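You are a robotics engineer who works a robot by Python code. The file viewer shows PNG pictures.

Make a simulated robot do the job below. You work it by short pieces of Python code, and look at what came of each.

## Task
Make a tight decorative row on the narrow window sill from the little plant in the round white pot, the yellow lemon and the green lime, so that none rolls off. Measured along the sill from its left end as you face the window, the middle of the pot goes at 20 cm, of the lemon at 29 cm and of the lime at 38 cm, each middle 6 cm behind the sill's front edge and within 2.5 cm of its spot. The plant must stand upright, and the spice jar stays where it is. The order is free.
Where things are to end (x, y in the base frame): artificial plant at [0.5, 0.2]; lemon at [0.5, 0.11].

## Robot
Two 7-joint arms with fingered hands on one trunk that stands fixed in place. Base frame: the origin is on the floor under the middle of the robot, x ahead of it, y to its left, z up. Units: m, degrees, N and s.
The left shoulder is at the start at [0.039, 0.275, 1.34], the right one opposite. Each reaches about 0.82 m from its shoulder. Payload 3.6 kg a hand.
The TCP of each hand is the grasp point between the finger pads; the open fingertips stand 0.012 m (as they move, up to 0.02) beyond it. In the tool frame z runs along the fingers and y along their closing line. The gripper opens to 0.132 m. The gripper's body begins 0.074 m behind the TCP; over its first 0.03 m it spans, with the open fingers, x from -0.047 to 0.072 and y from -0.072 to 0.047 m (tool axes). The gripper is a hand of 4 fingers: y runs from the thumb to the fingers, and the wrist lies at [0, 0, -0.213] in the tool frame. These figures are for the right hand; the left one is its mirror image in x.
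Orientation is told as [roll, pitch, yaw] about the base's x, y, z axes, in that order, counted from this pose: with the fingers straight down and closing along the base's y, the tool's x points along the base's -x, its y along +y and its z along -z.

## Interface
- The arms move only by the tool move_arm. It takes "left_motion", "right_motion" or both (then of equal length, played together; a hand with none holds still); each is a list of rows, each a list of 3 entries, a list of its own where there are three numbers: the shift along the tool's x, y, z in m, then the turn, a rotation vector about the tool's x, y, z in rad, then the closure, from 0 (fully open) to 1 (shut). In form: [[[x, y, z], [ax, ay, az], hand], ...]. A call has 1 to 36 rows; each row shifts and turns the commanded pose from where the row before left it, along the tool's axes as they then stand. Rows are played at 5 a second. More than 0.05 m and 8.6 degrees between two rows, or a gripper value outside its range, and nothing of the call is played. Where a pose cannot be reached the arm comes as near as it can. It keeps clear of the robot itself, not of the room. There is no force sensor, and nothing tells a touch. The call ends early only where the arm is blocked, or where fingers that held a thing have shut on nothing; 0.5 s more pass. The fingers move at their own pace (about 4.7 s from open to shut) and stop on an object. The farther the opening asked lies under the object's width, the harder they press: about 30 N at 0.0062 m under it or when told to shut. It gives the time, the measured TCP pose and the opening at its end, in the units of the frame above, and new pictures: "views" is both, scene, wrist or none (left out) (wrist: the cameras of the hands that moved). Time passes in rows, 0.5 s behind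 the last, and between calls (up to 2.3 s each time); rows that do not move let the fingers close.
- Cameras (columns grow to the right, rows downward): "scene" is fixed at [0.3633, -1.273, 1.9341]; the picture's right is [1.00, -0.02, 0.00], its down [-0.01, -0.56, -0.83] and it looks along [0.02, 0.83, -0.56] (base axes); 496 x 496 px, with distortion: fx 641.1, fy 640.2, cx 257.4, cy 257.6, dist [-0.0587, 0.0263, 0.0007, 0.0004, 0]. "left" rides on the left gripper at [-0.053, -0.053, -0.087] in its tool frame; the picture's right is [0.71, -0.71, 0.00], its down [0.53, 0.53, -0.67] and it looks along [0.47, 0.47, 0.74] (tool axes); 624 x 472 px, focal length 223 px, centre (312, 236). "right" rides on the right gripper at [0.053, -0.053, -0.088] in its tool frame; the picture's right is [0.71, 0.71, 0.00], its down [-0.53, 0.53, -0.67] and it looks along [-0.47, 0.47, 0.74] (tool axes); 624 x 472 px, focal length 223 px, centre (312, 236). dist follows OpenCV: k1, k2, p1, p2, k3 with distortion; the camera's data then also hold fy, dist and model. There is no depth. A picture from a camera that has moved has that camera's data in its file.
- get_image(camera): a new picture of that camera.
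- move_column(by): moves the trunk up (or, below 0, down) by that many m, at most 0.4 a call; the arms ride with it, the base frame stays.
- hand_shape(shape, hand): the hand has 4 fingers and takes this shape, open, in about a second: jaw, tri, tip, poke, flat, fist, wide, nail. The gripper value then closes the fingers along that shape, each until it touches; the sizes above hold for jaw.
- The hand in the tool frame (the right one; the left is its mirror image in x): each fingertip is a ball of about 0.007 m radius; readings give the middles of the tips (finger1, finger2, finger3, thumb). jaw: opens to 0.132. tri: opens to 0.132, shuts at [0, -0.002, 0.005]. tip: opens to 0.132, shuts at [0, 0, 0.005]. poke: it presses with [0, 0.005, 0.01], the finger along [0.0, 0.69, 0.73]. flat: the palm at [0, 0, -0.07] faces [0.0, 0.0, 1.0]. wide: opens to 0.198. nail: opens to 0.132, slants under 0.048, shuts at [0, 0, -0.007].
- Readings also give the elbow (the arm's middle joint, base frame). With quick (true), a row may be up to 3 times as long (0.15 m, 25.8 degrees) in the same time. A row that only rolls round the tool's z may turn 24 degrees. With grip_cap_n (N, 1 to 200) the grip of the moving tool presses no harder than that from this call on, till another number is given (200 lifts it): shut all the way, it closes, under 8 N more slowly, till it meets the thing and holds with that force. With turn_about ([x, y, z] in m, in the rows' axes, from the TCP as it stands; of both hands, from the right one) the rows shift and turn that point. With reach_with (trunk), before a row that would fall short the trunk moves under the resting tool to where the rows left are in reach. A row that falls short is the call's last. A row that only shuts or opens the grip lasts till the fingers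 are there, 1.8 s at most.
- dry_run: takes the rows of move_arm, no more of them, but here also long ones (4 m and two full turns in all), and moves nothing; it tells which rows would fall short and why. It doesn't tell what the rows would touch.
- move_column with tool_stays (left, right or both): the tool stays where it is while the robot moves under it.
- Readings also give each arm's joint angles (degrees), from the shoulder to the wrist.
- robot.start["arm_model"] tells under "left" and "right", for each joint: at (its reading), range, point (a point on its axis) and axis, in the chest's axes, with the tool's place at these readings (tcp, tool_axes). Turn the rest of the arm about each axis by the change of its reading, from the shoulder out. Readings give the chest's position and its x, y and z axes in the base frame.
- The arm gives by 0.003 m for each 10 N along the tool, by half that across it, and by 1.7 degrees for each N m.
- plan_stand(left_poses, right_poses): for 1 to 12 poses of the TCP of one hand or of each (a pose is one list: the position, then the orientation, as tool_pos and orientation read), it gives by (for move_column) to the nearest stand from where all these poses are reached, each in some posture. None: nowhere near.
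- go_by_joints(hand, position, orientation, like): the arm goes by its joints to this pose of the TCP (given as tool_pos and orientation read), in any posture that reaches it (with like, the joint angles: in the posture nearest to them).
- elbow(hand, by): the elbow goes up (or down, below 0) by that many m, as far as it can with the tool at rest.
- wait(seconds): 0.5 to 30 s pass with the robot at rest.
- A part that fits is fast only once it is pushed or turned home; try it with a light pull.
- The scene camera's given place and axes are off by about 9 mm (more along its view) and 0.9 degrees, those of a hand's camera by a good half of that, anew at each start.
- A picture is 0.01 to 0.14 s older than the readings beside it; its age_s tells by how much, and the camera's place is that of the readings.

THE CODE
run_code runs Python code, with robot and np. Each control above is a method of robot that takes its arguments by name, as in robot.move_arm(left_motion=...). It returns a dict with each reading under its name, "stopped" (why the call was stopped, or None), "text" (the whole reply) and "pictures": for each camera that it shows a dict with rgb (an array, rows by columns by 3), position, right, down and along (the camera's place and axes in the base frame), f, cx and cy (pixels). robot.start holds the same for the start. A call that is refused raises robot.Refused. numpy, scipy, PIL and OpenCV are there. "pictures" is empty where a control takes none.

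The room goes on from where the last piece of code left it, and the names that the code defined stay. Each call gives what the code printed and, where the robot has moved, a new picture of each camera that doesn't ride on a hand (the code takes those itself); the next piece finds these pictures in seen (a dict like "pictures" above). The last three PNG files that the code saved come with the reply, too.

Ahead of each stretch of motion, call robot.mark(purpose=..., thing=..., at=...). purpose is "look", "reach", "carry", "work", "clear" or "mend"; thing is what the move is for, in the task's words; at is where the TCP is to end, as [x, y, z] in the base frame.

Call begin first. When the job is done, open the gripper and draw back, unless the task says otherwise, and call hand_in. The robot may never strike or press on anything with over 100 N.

Request:
begin()

```text
The code runs in /workdir/runs/start0.
t: 0.0
left_tool_pos: [0.4477, 0.0768, 1.3022]
left_orientation: [-0.1, 0.2, 0.1]
left_finger_gap: 0.1319
left_shape: jaw
left_fingertips: [[-0.0731, -0.0004, 0.005], [0.0, 0.0729, 0.0048], [0.0732, 0.0004, 0.0052], [0.0, -0.0737, 0.0053]]
left_joint angles: [109.6, 39.8, -75.3, 83.8, -66.4, 97.3, -21.1]
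left_elbow: [0.3192, 0.3326, 1.4696]
right_tool_pos: [0.382, -0.2964, 1.3931]
right_orientation: [-0.1, 0.0, 0.0]
right_finger_gap: 0.1323
right_shape: jaw
right_fingertips: [[0.0716, 0.0009, 0.005], [-0.0005, 0.0721, 0.0046], [-0.0712, 0.0001, 0.0054], [0.0006, -0.073, 0.0054]]
right_joint angles: [122.3, 77.8, -85.5, 99.3, -54.5, 105.9, 140.1]
right_elbow: [0.1867, -0.489, 1.513]
trunk travel left (down, up): [-0.59, 0.085]
chest position: [0.0016, 0.0004, 1.3127]
chest axes: [[1.0, 0.0003, -0.0026], [-0.0003, 1.0, 0.0], [0.0026, 0.0, 1.0]]
at 0 s; pictures: scene
```

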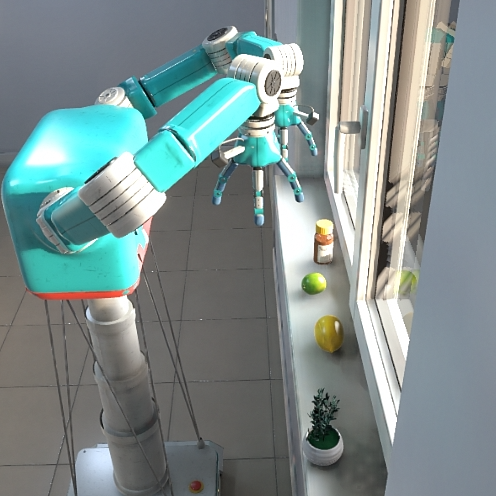

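```python
from PIL import Image
import cv2, json
def up(rgb,name,s=2,box=None):
    im=Image.fromarray(rgb)
    if box: im=im.crop(box)
    im=im.resize((int(im.width*s),int(im.height*s)),Image.LANCZOS); im.save(name)
print(robot.start.keys())
P={}
for c in ['scene','left','right']:
    r=robot.get_image(camera=c)
    p=r['pictures'][c]; P[c]=p
    print(c,{k:v for k,v in p.items() if k!='rgb'})
    up(p['rgb'],c+'.png',2)
print(robot.start['arm_model'])
print(robot.start['text'])
```

```text
dict_keys(['stopped', 'text', 't', 'left_tool_pos', 'left_orientation', 'left_finger_gap', 'left_shape', 'left_fingertips', 'left_joint angles', 'left_elbow', 'right_tool_pos', 'right_orientation', 'right_finger_gap', 'right_shape', 'right_fingertips', 'right_joint angles', 'right_elbow', 'trunk travel left (down, up)', 'chest position', 'chest axes', 'pictures', 'arm_model'])
scene {'position': array([ 0.3633, -1.273 ,  1.9341]), 'right': array([ 0.9997, -0.0236,  0.    ]), 'down': array([-0.0131, -0.5559, -0.8312]), 'along': array([ 0.0196,  0.8309, -0.556 ]), 'f': 641.1, 'cx': 257.4, 'cy': 257.6, 'fy': 640.2, 'dist': array([-0.0587,  0.0263,  0.0007,  0.0004,  0.    ]), 'model': 'radial', 'age_s': 0.02}
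left {'position': array([0.5011, 0.026 , 1.39  ]), 'right': array([-7.057e-01, -7.086e-01,  4.000e-04]), 'down': array([-0.5264,  0.5247,  0.6691]), 'along': array([-0.4743,  0.4719, -0.7432]), 'f': 222.6, 'cx': 312.0, 'cy': 236.0, 'age_s': 0.033}
right {'position': array([ 0.329 , -0.3515,  1.4824]), 'right': array([-7.069e-01,  7.073e-01,  2.000e-04]), 'down': array([0.5261, 0.5257, 0.6685]), 'along': array([ 0.4728,  0.4727, -0.7437]), 'f': 222.6, 'cx': 312.0, 'cy': 236.0, 'age_s': 0.024}
{'left': {'at': [109.56, 39.82, -75.31, 83.79, -66.42, 97.27, -21.09], 'range': [[-66.0, 170.0], [-23.0, 147.0], [-147.0, 147.0], [2.0, 144.0], [-164.0, 164.0], [-115.0, 115.0], [-172.0, 172.0]], 'point': [[0.0189, 0.2146, 0.0015], [0.0378, 0.2747, 0.0271], [0.1192, 0.3006, 0.0655], [0.3168, 0.3329, 0.1574], [0.3742, 0.2587, 0.1808], [0.4443, 0.0776, 0.2058], [0.4444, 0.0776, 0.1508]], 'axis': [[0.0003, -0.9553, -0.2955], [-0.3356, -0.2784, 0.8999], [-0.8694, -0.2764, -0.4097], [0.4166, 0.0361, -0.9084], [-0.3583, 0.9249, -0.1276], [0.9324, 0.3614, 0.0015], [-0.0018, 0.0004, 1.0]], 'slides': [False, False, False, False, False, False, False], 'tcp': [0.4447, 0.0775, -0.0071], 'tool_axes': [[-1.0, -0.0017, -0.0018], [-0.0017, 1.0, -0.0004], [0.0018, -0.0004, -1.0]]}, 'right': {'at': [122.27, 77.81, -85.49, 99.32, -54.49, 105.85, 140.14], 'range': [[-66.0, 170.0], [-23.0, 147.0], [-147.0, 147.0], [2.0, 144.0], [-164.0, 164.0], [-115.0, 115.0], [-172.0, 172.0]], 'point': [[0.0189, -0.2145, 0.0015], [0.0358, -0.2735, 0.031], [0.0746, -0.3441, 0.0785], [0.1853, -0.4909, 0.2001], [0.2573, -0.4416, 0.2418], [0.3779, -0.2971, 0.2958], [0.3781, -0.2971, 0.2408]], 'axis': [[-0.0003, -0.9553, 0.2955], [0.5346, -0.2499, -0.8073], [0.4143, -0.7551, 0.5081], [-0.5909, 0.2014, 0.7812], [0.616, 0.738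, 0.2757], [-0.7673, 0.6413, -0.0023], [0.0035, 0.0006, -1.0]], 'slides': [False, False, False, False, False, False, False], 'tcp': [0.3786, -0.297, 0.0829], 'tool_axes': [[-1.0, 0.0006, -0.0035], [0.0006, 1.0, 0.0006], [0.0035, 0.0006, -1.0]]}}
t: 0.0
left_tool_pos: [0.4477, 0.0768, 1.3022]
left_orientation: [-0.1, 0.2, 0.1]
left_finger_gap: 0.1319
left_shape: jaw
left_fingertips: [[-0.0731, -0.0004, 0.005], [0.0, 0.0729, 0.0048], [0.0732, 0.0004, 0.0052], [0.0, -0.0737, 0.0053]]
left_joint angles: [109.6, 39.8, -75.3, 83.8, -66.4, 97.3, -21.1]
left_elbow: [0.3192, 0.3326, 1.4696]
right_tool_pos: [0.382, -0.2964, 1.3931]
right_orientation: [-0.1, 0.0, 0.0]
right_finger_gap: 0.1323
right_shape: jaw
right_fingertips: [[0.0716, 0.0009, 0.005], [-0.0005, 0.0721, 0.0046], [-0.0712, 0.0001, 0.0054], [0.0006, -0.073, 0.0054]]
right_joint angles: [122.3, 77.8, -85.5, 99.3, -54.5, 105.9, 140.1]
right_elbow: [0.1867, -0.489, 1.513]
trunk travel left (down, up): [-0.59, 0.085]
chest position: [0.0016, 0.0004, 1.3127]
chest axes: [[1.0, 0.0003, -0.0026], [-0.0003, 1.0, 0.0], [0.0026, 0.0, 1.0]]
at 0 s; pictures: scene.png, left.png, right.png
```

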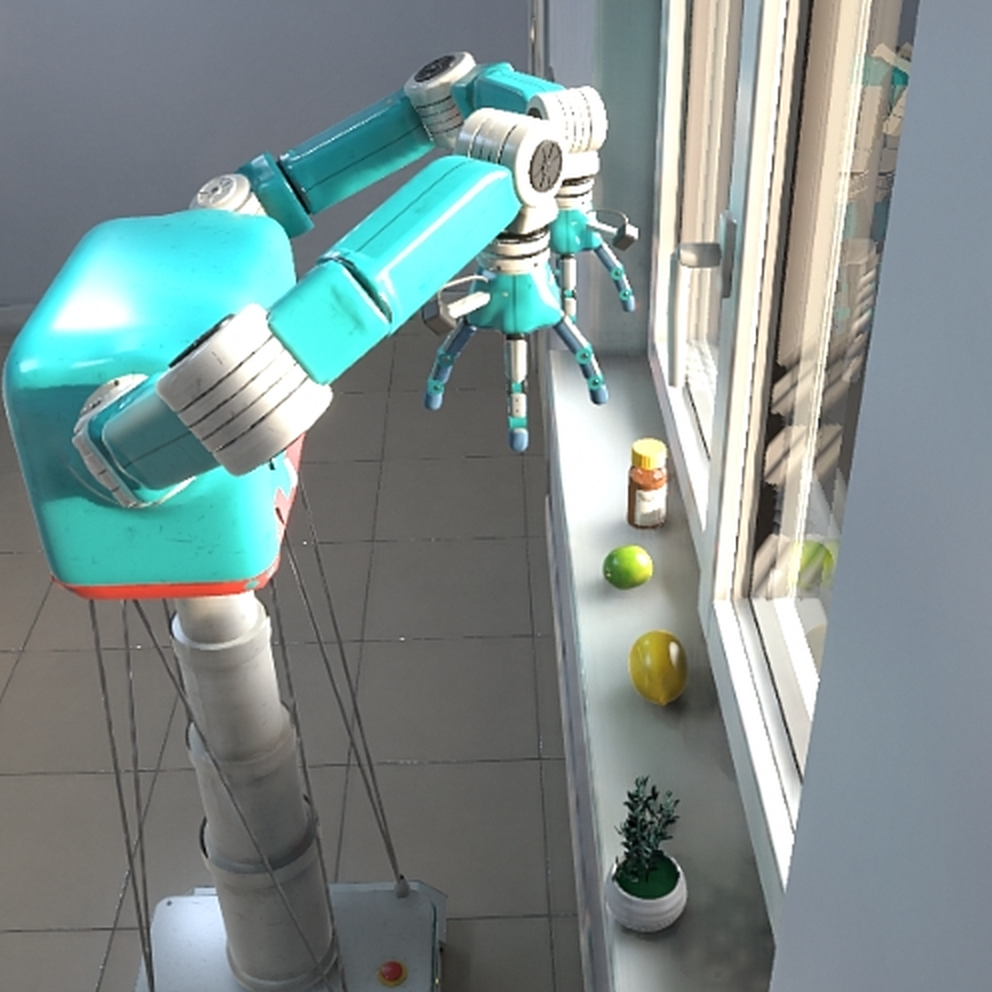

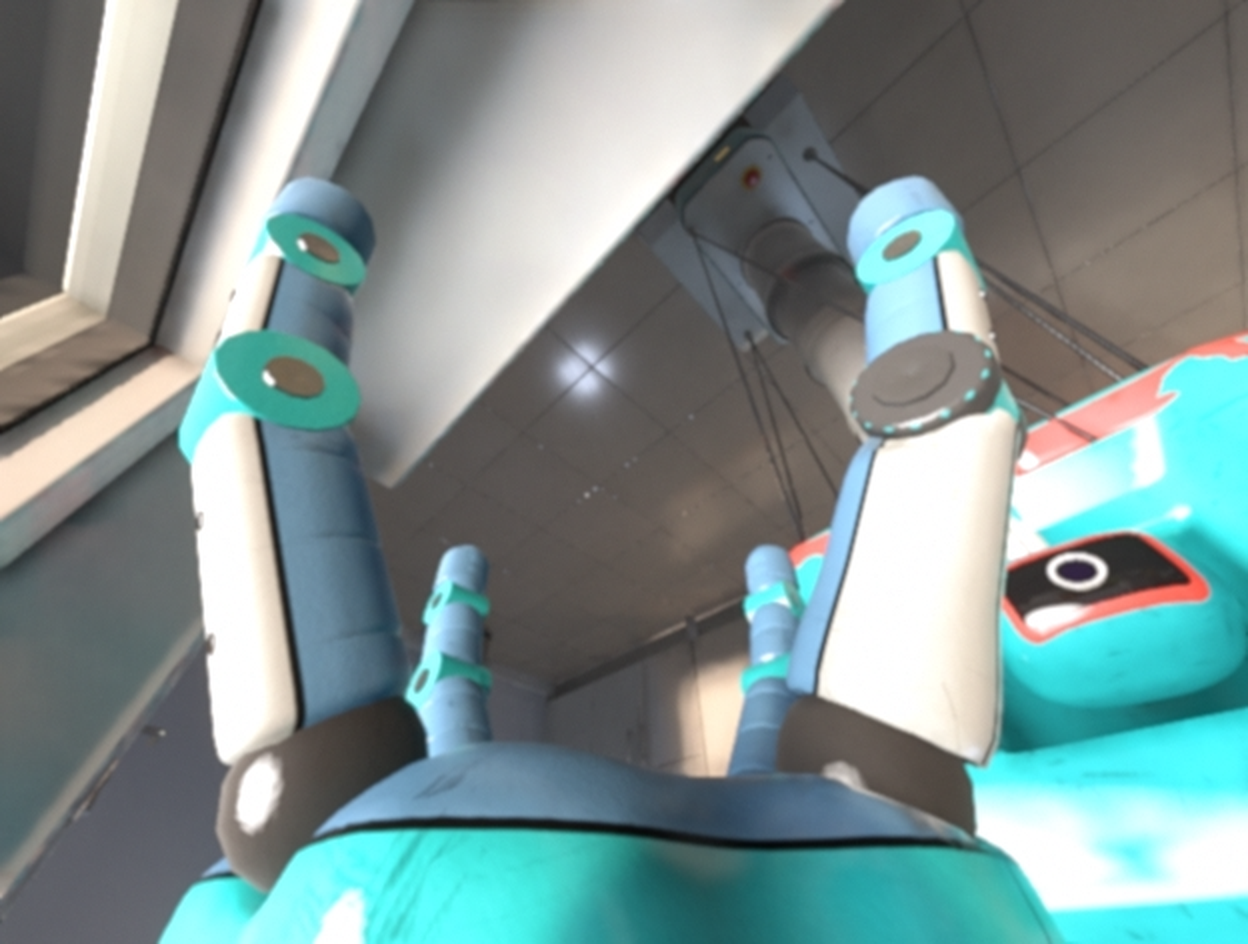

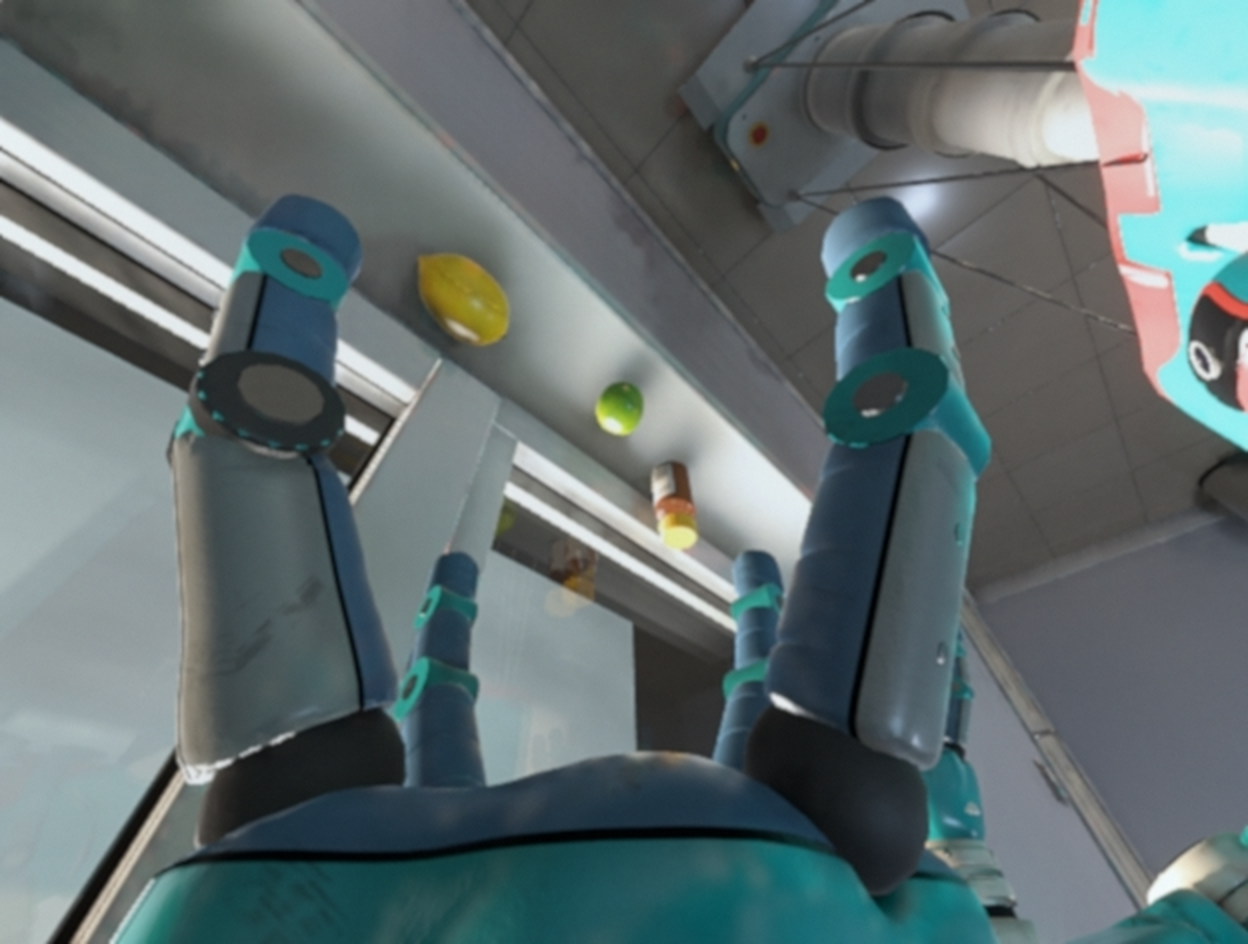

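```python
def ray(p,u,v):
    if 'dist' in p:
        K=np.array([[p['f'],0,p['cx']],[0,p['fy'],p['cy']],[0,0,1]])
        x,y=cv2.undistortPoints(np.array([[[u,v]]],float),K,np.array(p['dist']))[0,0]
    else:
        x=(u-p['cx'])/p['f']; y=(v-p['cy'])/p['f']
    d=p['along']+x*p['right']+y*p['down']
    return np.array(p['position']),d/np.linalg.norm(d)
def proj(p,X):
    d=np.array(X,float)-p['position']
    x=d@p['right']/(d@p['along']); y=d@p['down']/(d@p['along'])
    if 'dist' in p:
        k1,k2,p1,p2,k3=p['dist']; r2=x*x+y*y
        s=1+k1*r2+k2*r2*r2
        x,y=x*s+2*p1*x*y+p2*(r2+2*x*x), y*s+p1*(r2+2*y*y)+2*p2*x*y
        return np.array([p['cx']+p['f']*x,p['cy']+p['fy']*y])
    return np.array([p['cx']+p['f']*x,p['cy']+p['f']*y])
def tri(*rs):
    A=np.zeros((3,3));b=np.zeros(3)
    for o,d in rs:
        M=np.eye(3)-np.outer(d,d);A+=M;b+=M@o
    X=np.linalg.solve(A,b)
    return X,[np.linalg.norm(np.cross(X-o,d)) for o,d in rs]
def onz(p,u,v,z):
    o,d=ray(p,u,v); return o+d*(z-o[2])/d[2]
def onx(p,u,v,x):
    o,d=ray(p,u,v); return o+d*(x-o[0])/d[0]
np.set_printoptions(precision=4,suppress=True)
S,L,R=P['scene'],P['left'],P['right']
for n,a,b in [('lemon',(658,667),(463,300)),('lime',(628,567),(619,408)),('jarcap',(649,447),(681,537))]:
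    print(n,tri(ray(S,a[0]/2-.5,a[1]/2-.5),ray(R,b[0]/2-.5,b[1]/2-.5)))
up(S['rgb'],'a.png',6,(270,350,410,496))
up(S['rgb'],'b.png',5,(255,150,410,370))
up(R['rgb'],'c.png',5,(180,90,400,290))
```

```text
lemon (array([ 0.5159, -0.3464,  1.1362]), [np.float64(0.005113629374138253), np.float64(0.0051136293741382635)])
lime (array([ 0.5013, -0.1906,  1.1393]), [np.float64(0.006482604842854269), np.float64(0.006482604842854355)])
jarcap (array([ 0.5321, -0.0736,  1.2108]), [np.float64(0.009621596558798212), np.float64(0.009621596558797947)])
at 0 s; pictures: a.png, b.png, c.png
```

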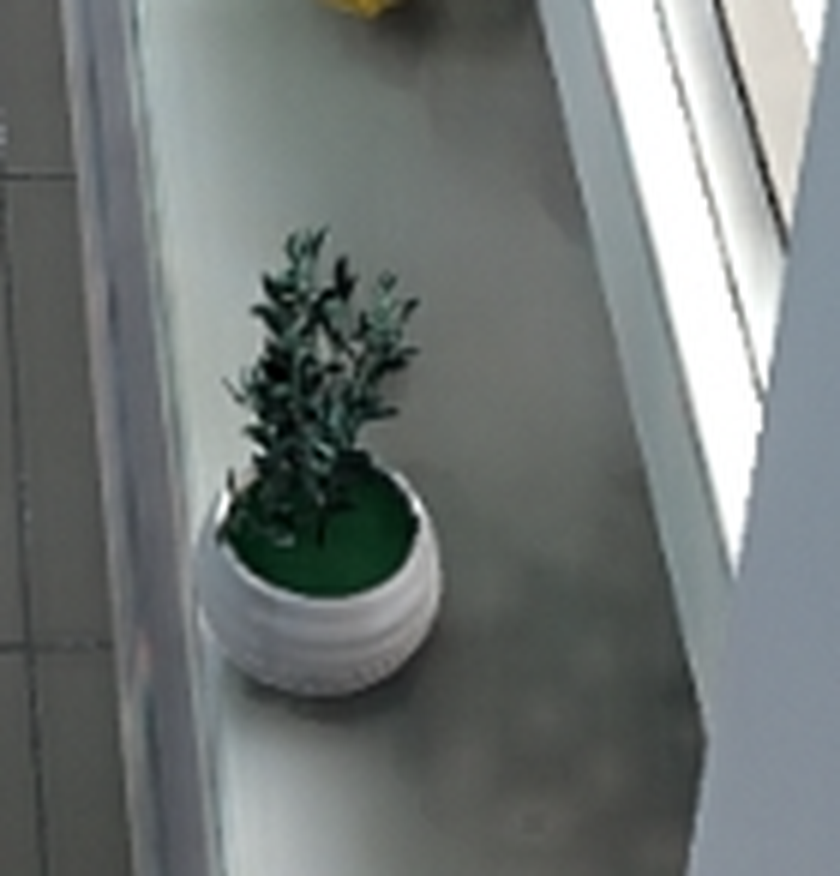

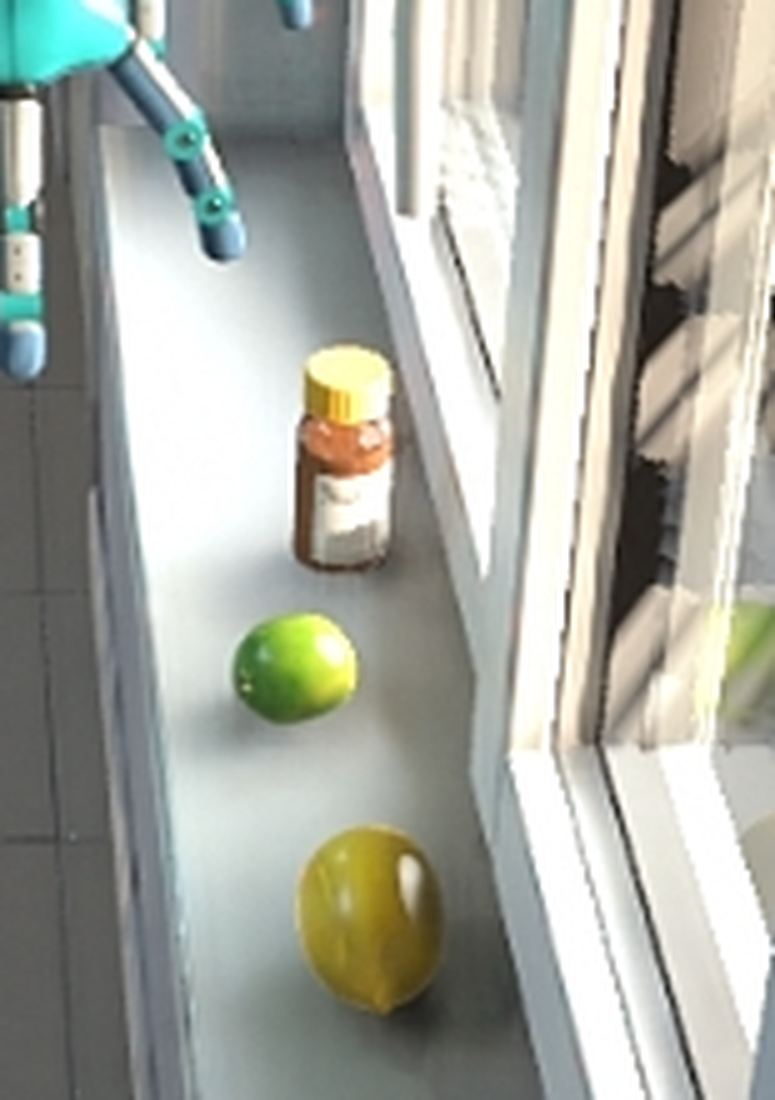

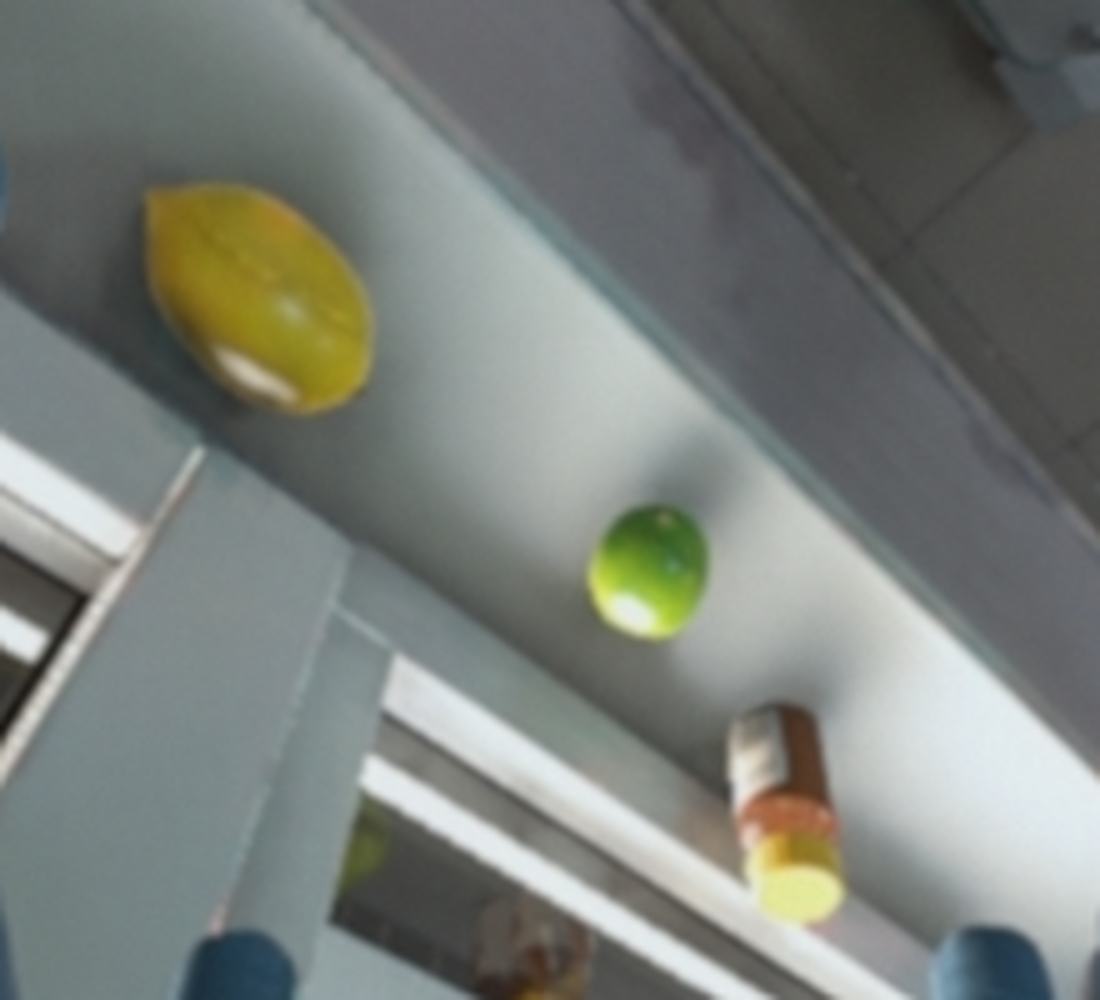

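```python
def avg(cam,n=6):
    ps=[robot.get_image(camera=cam)['pictures'][cam] for i in range(n)]
    p=dict(ps[-1]); p['rgb']=np.mean([q['rgb'].astype(float) for q in ps],0).round().astype(np.uint8); return p
from PIL import ImageDraw
def grid(p,name,box,s,step=10,pts=None,gain=1.0):
    rgb=np.clip(p['rgb'].astype(float)*gain,0,255).astype(np.uint8)
    im=Image.fromarray(rgb).crop(box); im=im.resize((im.width*s,im.height*s),Image.BICUBIC)
    d=ImageDraw.Draw(im)
    for u in range((box[0]//step+1)*step,box[2],step):
        x=(u-box[0]+.5)*s; d.line([(x,0),(x,8)],fill=(255,0,0)); d.text((x-8,9),str(u),fill=(255,0,0))
        for v in range((box[1]//step+1)*step,box[3],step):
            y=(v-box[1]+.5)*s; d.ellipse([x-1,y-1,x+1,y+1],fill=(255,0,0))
    for v in range((box[1]//step+1)*step,box[3],step):
        y=(v-box[1]+.5)*s; d.line([(0,y),(8,y)],fill=(255,0,0)); d.text((10,y-5),str(v),fill=(255,0,0))
    if pts is not None:
        for X in pts:
            u,v=proj(p,X); x=(u-box[0]+.5)*s;y=(v-box[1]+.5)*s
            d.ellipse([x-2,y-2,x+2,y+2],fill=(255,0,255))
    im.save(name)
from scipy.spatial.transform import Rotation as Rot
R0=np.diag([-1.,1,-1])
def ori2R(o): return Rot.from_euler('xyz',o,degrees=True).as_matrix()@R0
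def R2ori(M): return Rot.from_matrix(M@R0.T).as_euler('xyz',degrees=True)
st=robot.start
def tipsW(r,h): 
    M=ori2R(r[h+'_orientation']); return [np.array(r[h+'_tool_pos'])+M@np.array(t) for t in r[h+'_fingertips']]
T=tipsW(st,'right')+tipsW(st,'left')
for t in T: print(t,proj(S,t))
grid(S,'a.png',(200,100,380,240),6,pts=T)
grid(R,'b.png',(100,80,500,330),3,20,pts=T[:4])
grid(L,'c.png',(100,0,500,330),3,20,pts=T[4:])
```

```text
[ 0.3104 -0.2955  1.3881] [213.7566 206.6146]
[ 0.3825 -0.2243  1.3884] [254.3753 187.0571]
[ 0.4532 -0.2963  1.3877] [295.7274 206.0871]
[ 0.3814 -0.3694  1.3878] [255.4378 228.1834]
[0.5208 0.0765 1.2969] [311.7561 161.3922]
[0.4476 0.1497 1.2973] [278.4834 148.489 ]
[0.3745 0.0771 1.2973] [248.4364 161.7755]
[0.4478 0.0031 1.297 ] [281.9884 175.9029]
at 0 s; pictures: a.png, b.png, c.png
```

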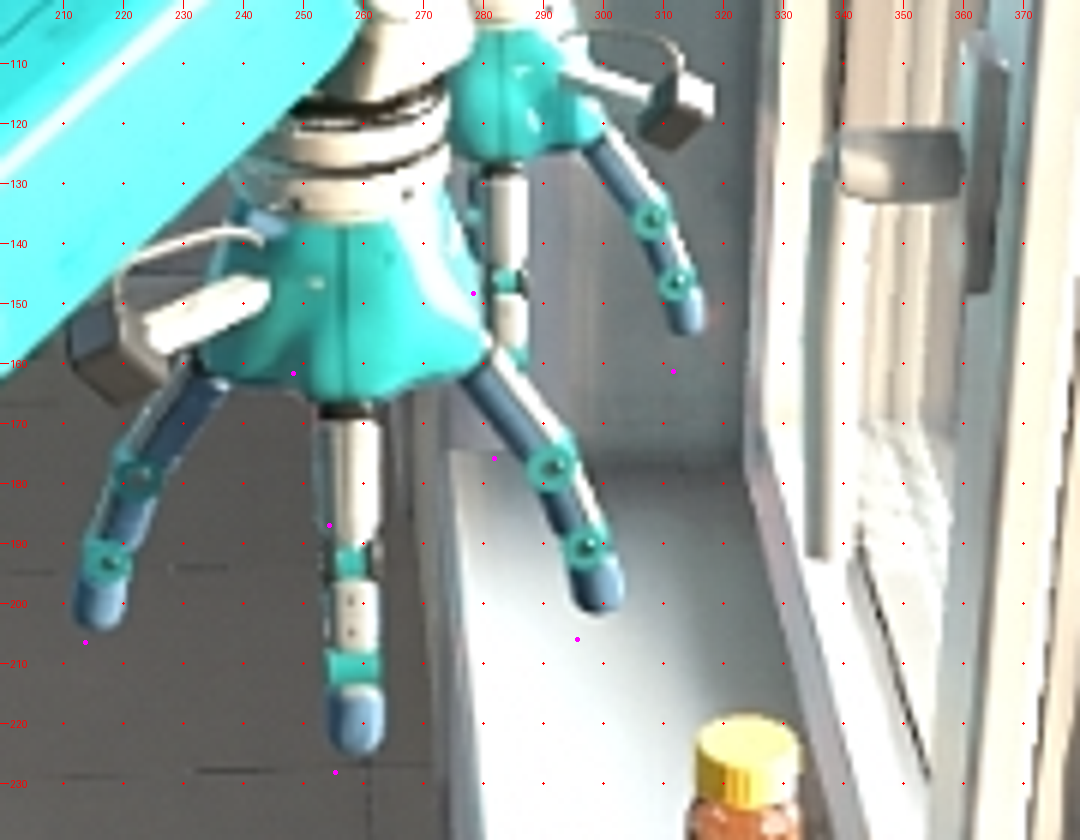

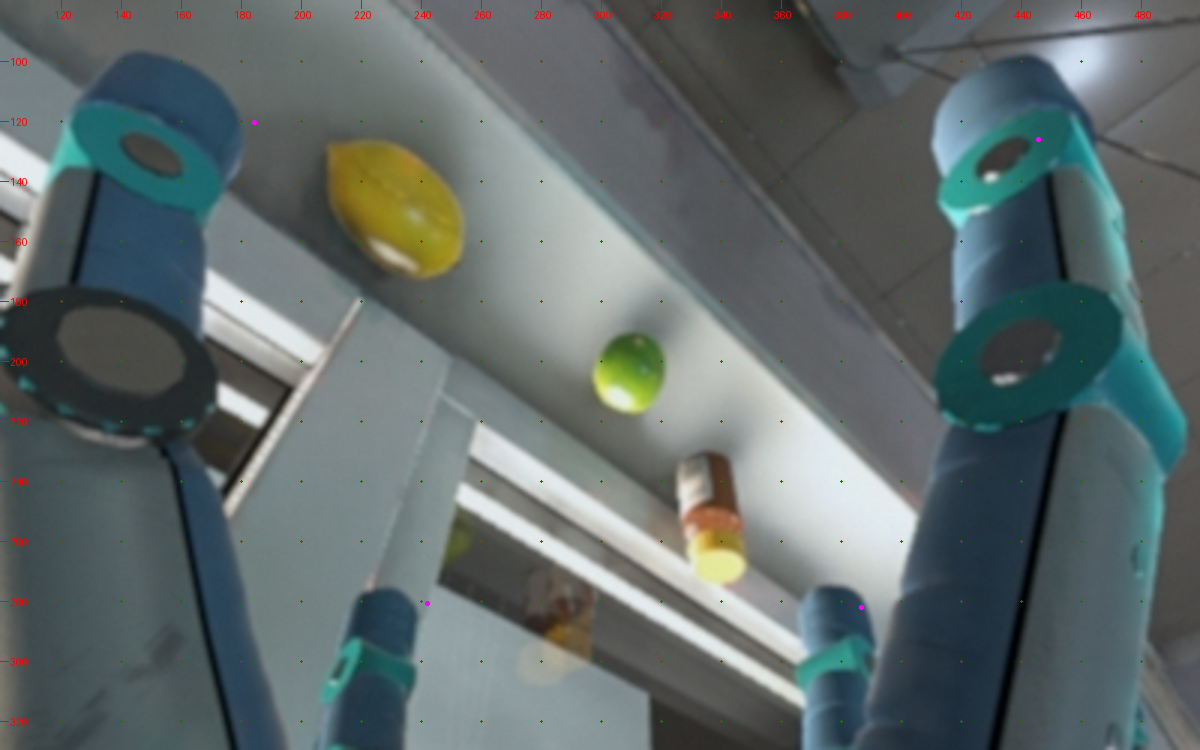

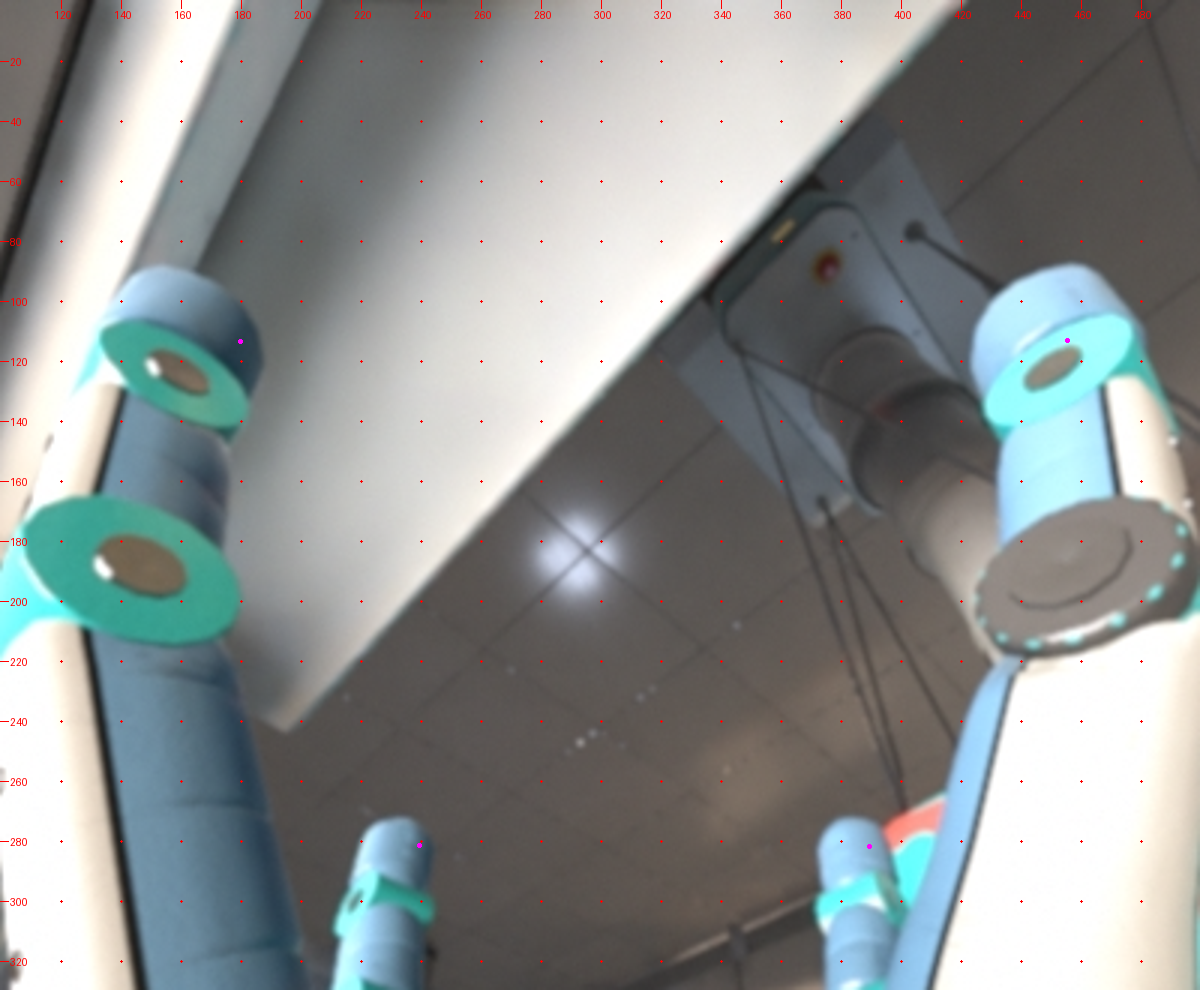

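```python
S=avg('scene');R=avg('right');L=avg('left')
grid(S,'a.png',(265,205,395,365),7)
grid(S,'b.png',(280,370,400,496),8,gain=1.3)
grid(R,'c.png',(190,110,370,290),6,10)
```

```text
at 0 s; pictures: a.png, b.png, c.png
```

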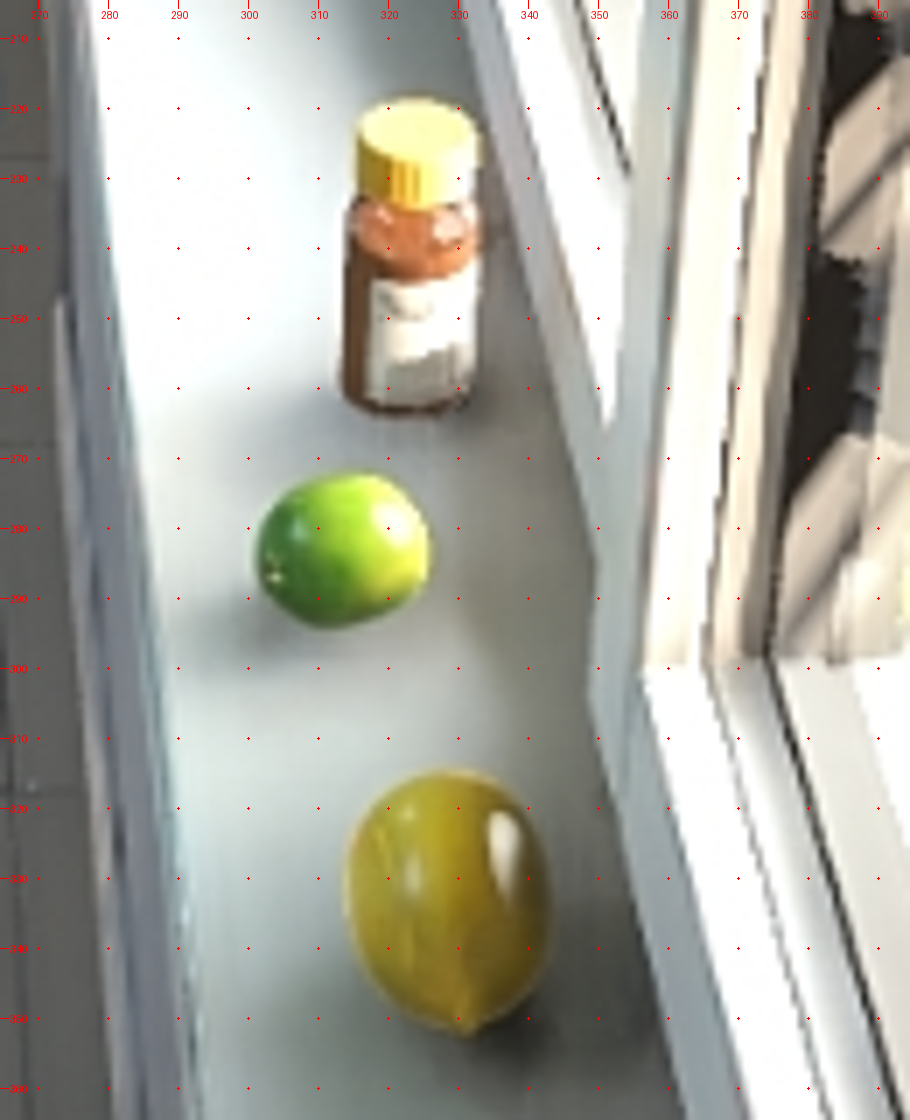

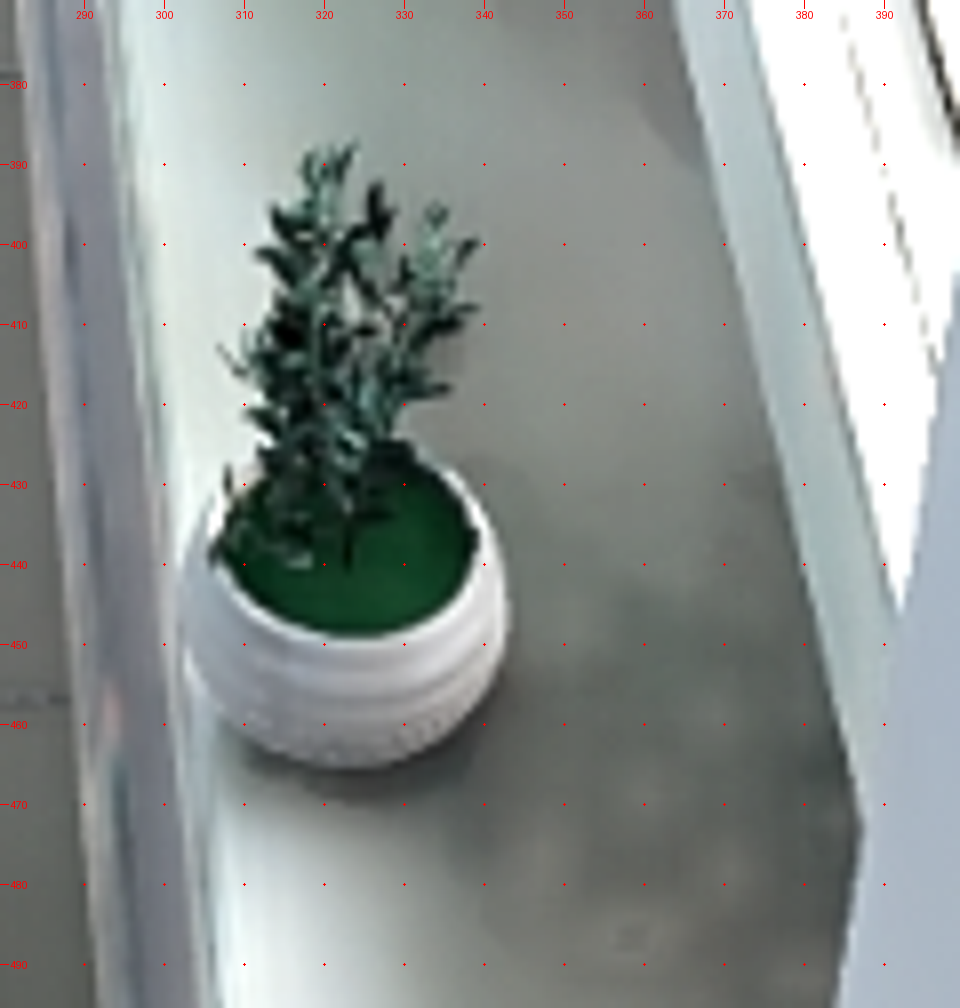

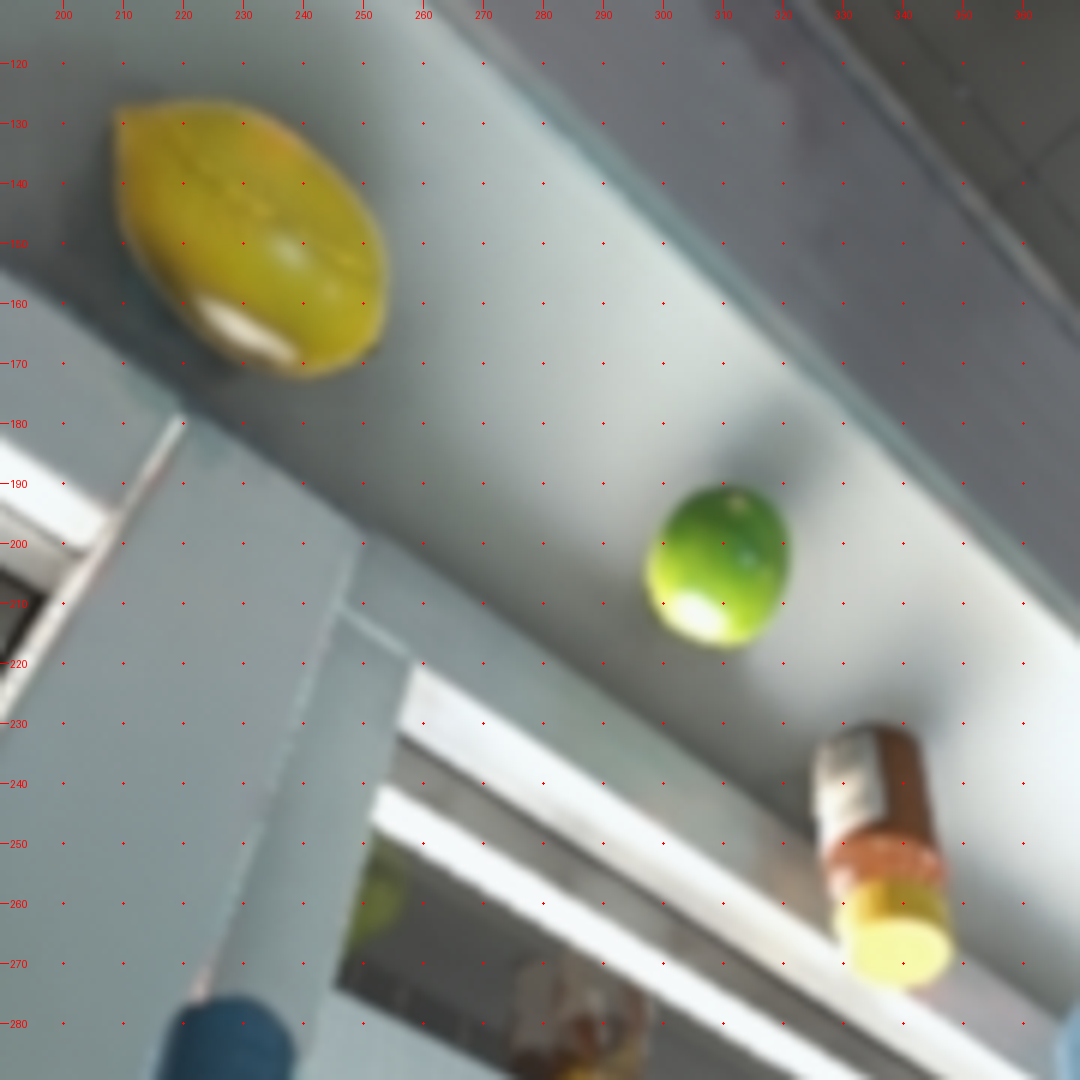

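```python
grid(S,'a.png',(60,250,300,496),4,20,gain=1.4)
grid(R,'b.png',(0,0,450,200),3,20,gain=1.5)
grid(L,'c.png',(180,0,450,260),4,20,gain=1.2)
```

```text
at 0 s; pictures: a.png, b.png, c.png
```

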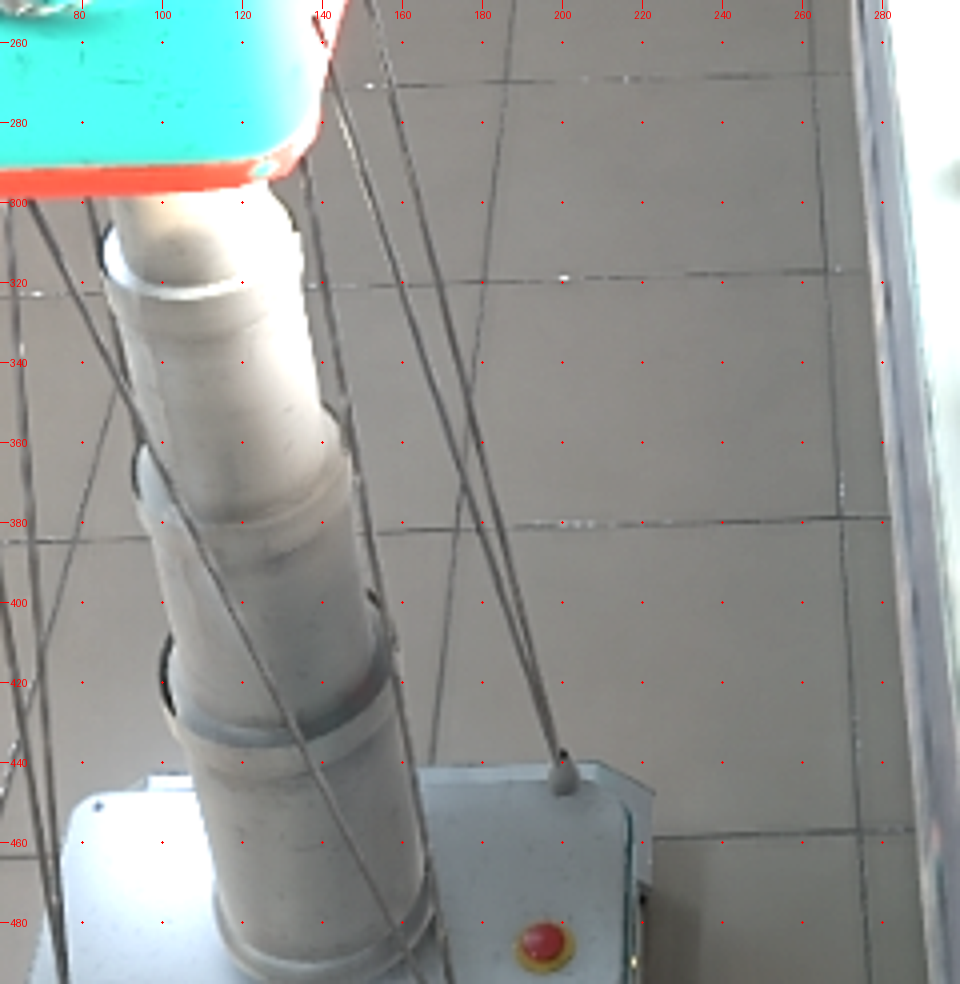

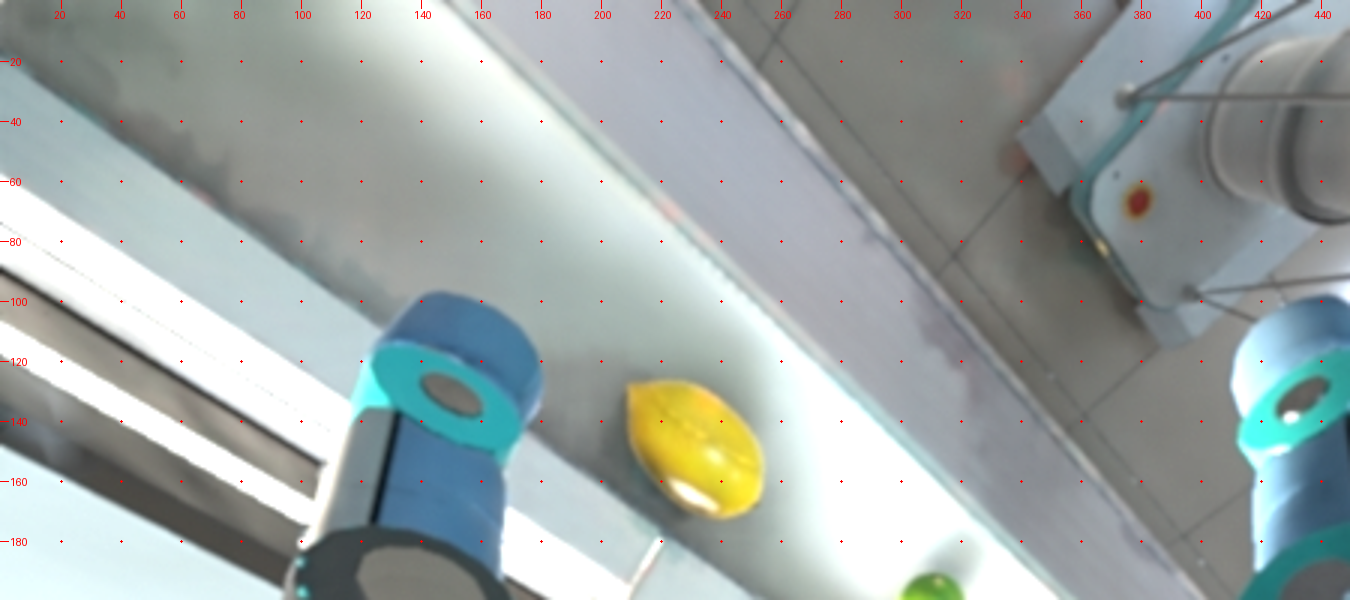

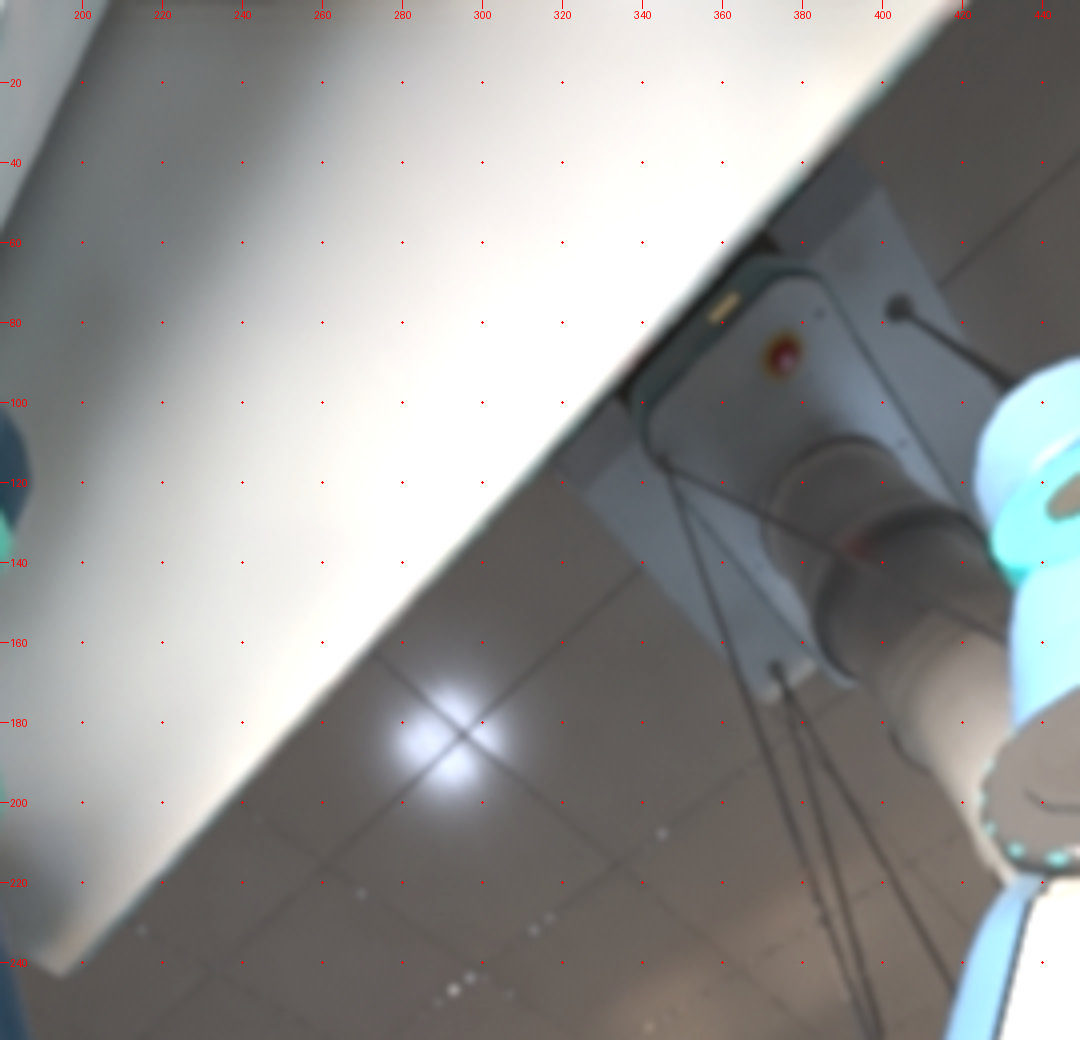

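```python
from scipy.optimize import least_squares
def corr(p,c):
    q=dict(p); A=np.stack([p['right'],p['down'],p['along']],1)
    q['position']=p['position']+A@c[:3]
    B=A@Rot.from_rotvec(c[3:6]).as_matrix()
    q['right'],q['down'],q['along']=B.T
    return q
cams={'S':S,'R':R,'L':L}
known=[('S',T[0],(216.0,200.5),.7),('S',T[2],(299.2,197.6),.7),('S',T[3],(258.7,221.0),.7),('S',T[4],(313.8,152.2),.7),
 ('R',T[0],(434,117),4),('R',T[1],(377.5,286),1.5),('R',T[2],(228,286.5),1.5),('R',T[3],(157,116),4),
 ('L',T[4],(163,108),4),('L',T[5],(232.5,282.5),1.5),('L',T[6],(383.5,282.5),1.5),('L',T[7],(447,107),4)]
common={'lemon':{'S':(328.6,332.8),'R':(231.7,149.0)},'lime':{'S':(313.7,283.2),'R':(309.2,203.8)},
 'cap':{'S':(324.1,223.3),'R':(339.6,268.0)},'limestem':{'S':(303.6,286.3),'R':(312.5,193.2)},
 'estop':{'S':(195.3,485),'R':(379,66.7),'L':(375.3,88.5)},'ball':{'S':(200.5,444),'R':(396.5,97),'L':(345,115)},
 'ball2':{'R':(375,32),'L':(404.2,76.3)},
 'corner':{'S':(274.4,174.6),'L':(194.5,243.5)},
 'mull':{'S':(348.7,305),'R':(220,178)}}
names=list(common)
X0=[tri(*[ray(cams[c],*uv) for c,uv in common[n].items()])[0] for n in names]
front={'S':[(282.5,250),(288,310),(294.5,380),(306,490)],'R':[(270,118),(320,168.5),(369,216),(148,1)],'L':[(400,21.5),(300,131),(220,216.5)]}
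back={'S':[(332,210),(342,250),(362.5,363),(370,400),(386,465)],'R':[(190,154),(280,220),(320,248),(40,47)],'L':[(206,2),(181,55)]}
floorx=[{'S':[(262.5,268),(266.2,317),(269.7,379),(274.2,457.3)],'R':[(258,13),(317,85),(361,139),(394,179)]}]
floory=[{'S':[(182,319.3),(266.2,317)]},{'S':[(76,384.5),(174,381.5),(269.7,379)]}]
def linres(p,uv,X,dirn):
    o,d=ray(p,*uv); n=np.cross(dirn,X-o); n/=np.linalg.norm(n); return (d@n)*p['f']
def res(v):
    C={k:corr(cams[k],v[6*i:6*i+6]) for i,k in enumerate('SRL')}
    xf,xb,zs,yaw=v[18:22]; r=[]
    r+=list(v[0:3]/[.007,.007,.012])+list(v[3:6]/.012)
    for i in (6,12): r+=list(v[i:i+3]/.005)+list(v[i+3:i+6]/.008)
    r.append(yaw/.01)
    for c,X,uv,s in known: r+=list((proj(C[c],X)-uv)/s)
    for i,n in enumerate(names):
        X=v[25+3*i:28+3*i]
        for c,uv in common[n].items(): r+=list((proj(C[c],X)-uv)/(2 if n=='mull' else .7))
        if n in('corner','mull'): r.append((X[2]-zs)/.002)
    dy=np.array([-np.sin(yaw),np.cos(yaw),0]); dx=np.array([np.cos(yaw),np.sin(yaw),0])
    for D,x,z in((front,xf,zs),(back,xb,zs),(floorx[0],v[22],0)):
        for c in D:
            for uv in D[c]: r.append(linres(C[c],uv,np.array([x,0,z]),dy)/1.0)
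    for D,y in zip(floory,v[23:25]):
        for c in D:
            for uv in D[c]: r.append(linres(C[c],uv,np.array([0,y,0]),dx)/.7)
    return np.array(r)
v0=np.r_[np.zeros(18),.44,.585,1.11,0,.45,1.0,.7,np.ravel(X0)]
sol=least_squares(res,v0,loss='soft_l1',x_scale=.01);v=sol.x
cov=np.linalg.inv(sol.jac.T@sol.jac); sd=np.sqrt(np.diag(cov))
print(v[:18].reshape(3,6),v[18:25],sd[18:25],np.sqrt(np.mean(sol.fun**2)))
for i,n in enumerate(names): print(n,v[25+3*i:28+3*i],sd[25+3*i:28+3*i])
print(np.round(sol.fun,1))
cS,cR,cL=v[:18].reshape(3,6)
Sc,Rc,Lc=corr(S,cS),corr(R,cR),corr(L,cL)
```

```text
[[-0.0022 -0.0011 -0.0041 -0.0127 -0.004   0.0181]
 [ 0.0065 -0.0013  0.0064  0.0012  0.0077  0.0104]
 [ 0.0034 -0.0001  0.0027 -0.0021  0.0084  0.0062]] [ 0.4425  0.5772  1.0977 -0.0084  0.4332  1.0498  0.6442] [0.0014 0.0026 0.0053 0.004  0.0066 0.0139 0.0118] 1.3999562064182713
lemon [ 0.5135 -0.3377  1.1092] [0.0022 0.0019 0.0035]
lime [ 0.5021 -0.1713  1.1062] [0.0022 0.0034 0.0043]
cap [ 0.5345 -0.0533  1.1833] [0.0026 0.0057 0.0047]
limestem [ 0.4791 -0.185   1.1092] [0.002  0.0032 0.0042]
estop [ 0.1781 -0.0556  0.2586] [0.0055 0.0074 0.0156]
ball [0.1872 0.1012 0.2583] [0.0056 0.009  0.0166]
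ball2 [ 0.1288 -0.164   0.2669] [0.0065 0.0065 0.0209]
corner [0.4463 0.3693 1.0968] [0.0023 0.0085 0.0057]
mull [ 0.5631 -0.3089  1.0991] [0.0075 0.0096 0.0059]
[-0.3 -0.2 -0.3 -1.1 -0.3  1.5  1.3 -0.3  1.3  0.1  1.   1.3  0.7 -0.
  0.5 -0.3  1.1  0.8 -0.8  1.  -0.7 -1.1  0.5  0.1 -0.3 -0.6  0.8  0.2
  0.9  0.9 -0.3 -0.1 -0.5 -1.1  0.  -0.2  0.2 -0.9 -0.1  0.2 -0.7  0.2
  0.3 -0.2  0.2 -0.1  0.2  0.1 -0.1  0.  -0.1 -0.3  0.6 -0.   0.6  0.2
 -0.1  0.1 -0.2 -0.2 -0.2  0.1 -0.2 -0.4 -0.5 -0.4  0.1 -0.5  0.6  0.2
  0.1 -0.4  0.   0.1  0.4  0.5 -1.7  0.4 -0.1 -0.4  1.3 10.7  6.2 -0.3
  0.7 -0.6 -0.3 -0.1 -1.   2.2  1.1  1.1  0.9 -0.9 -0.  -0.3 -1.7 -2.4
  2.6  3.4  2.1 -0.9 -1.5 -0.6 -1.6 -0.   0.4  1.6  0.5  0.2 -0.1 -0.8
 -0.7 -0.6 -0.3 -0.   0.  -0.6  0.3  0.2]
at 0 s; pictures: none, as the robot has not moved
```

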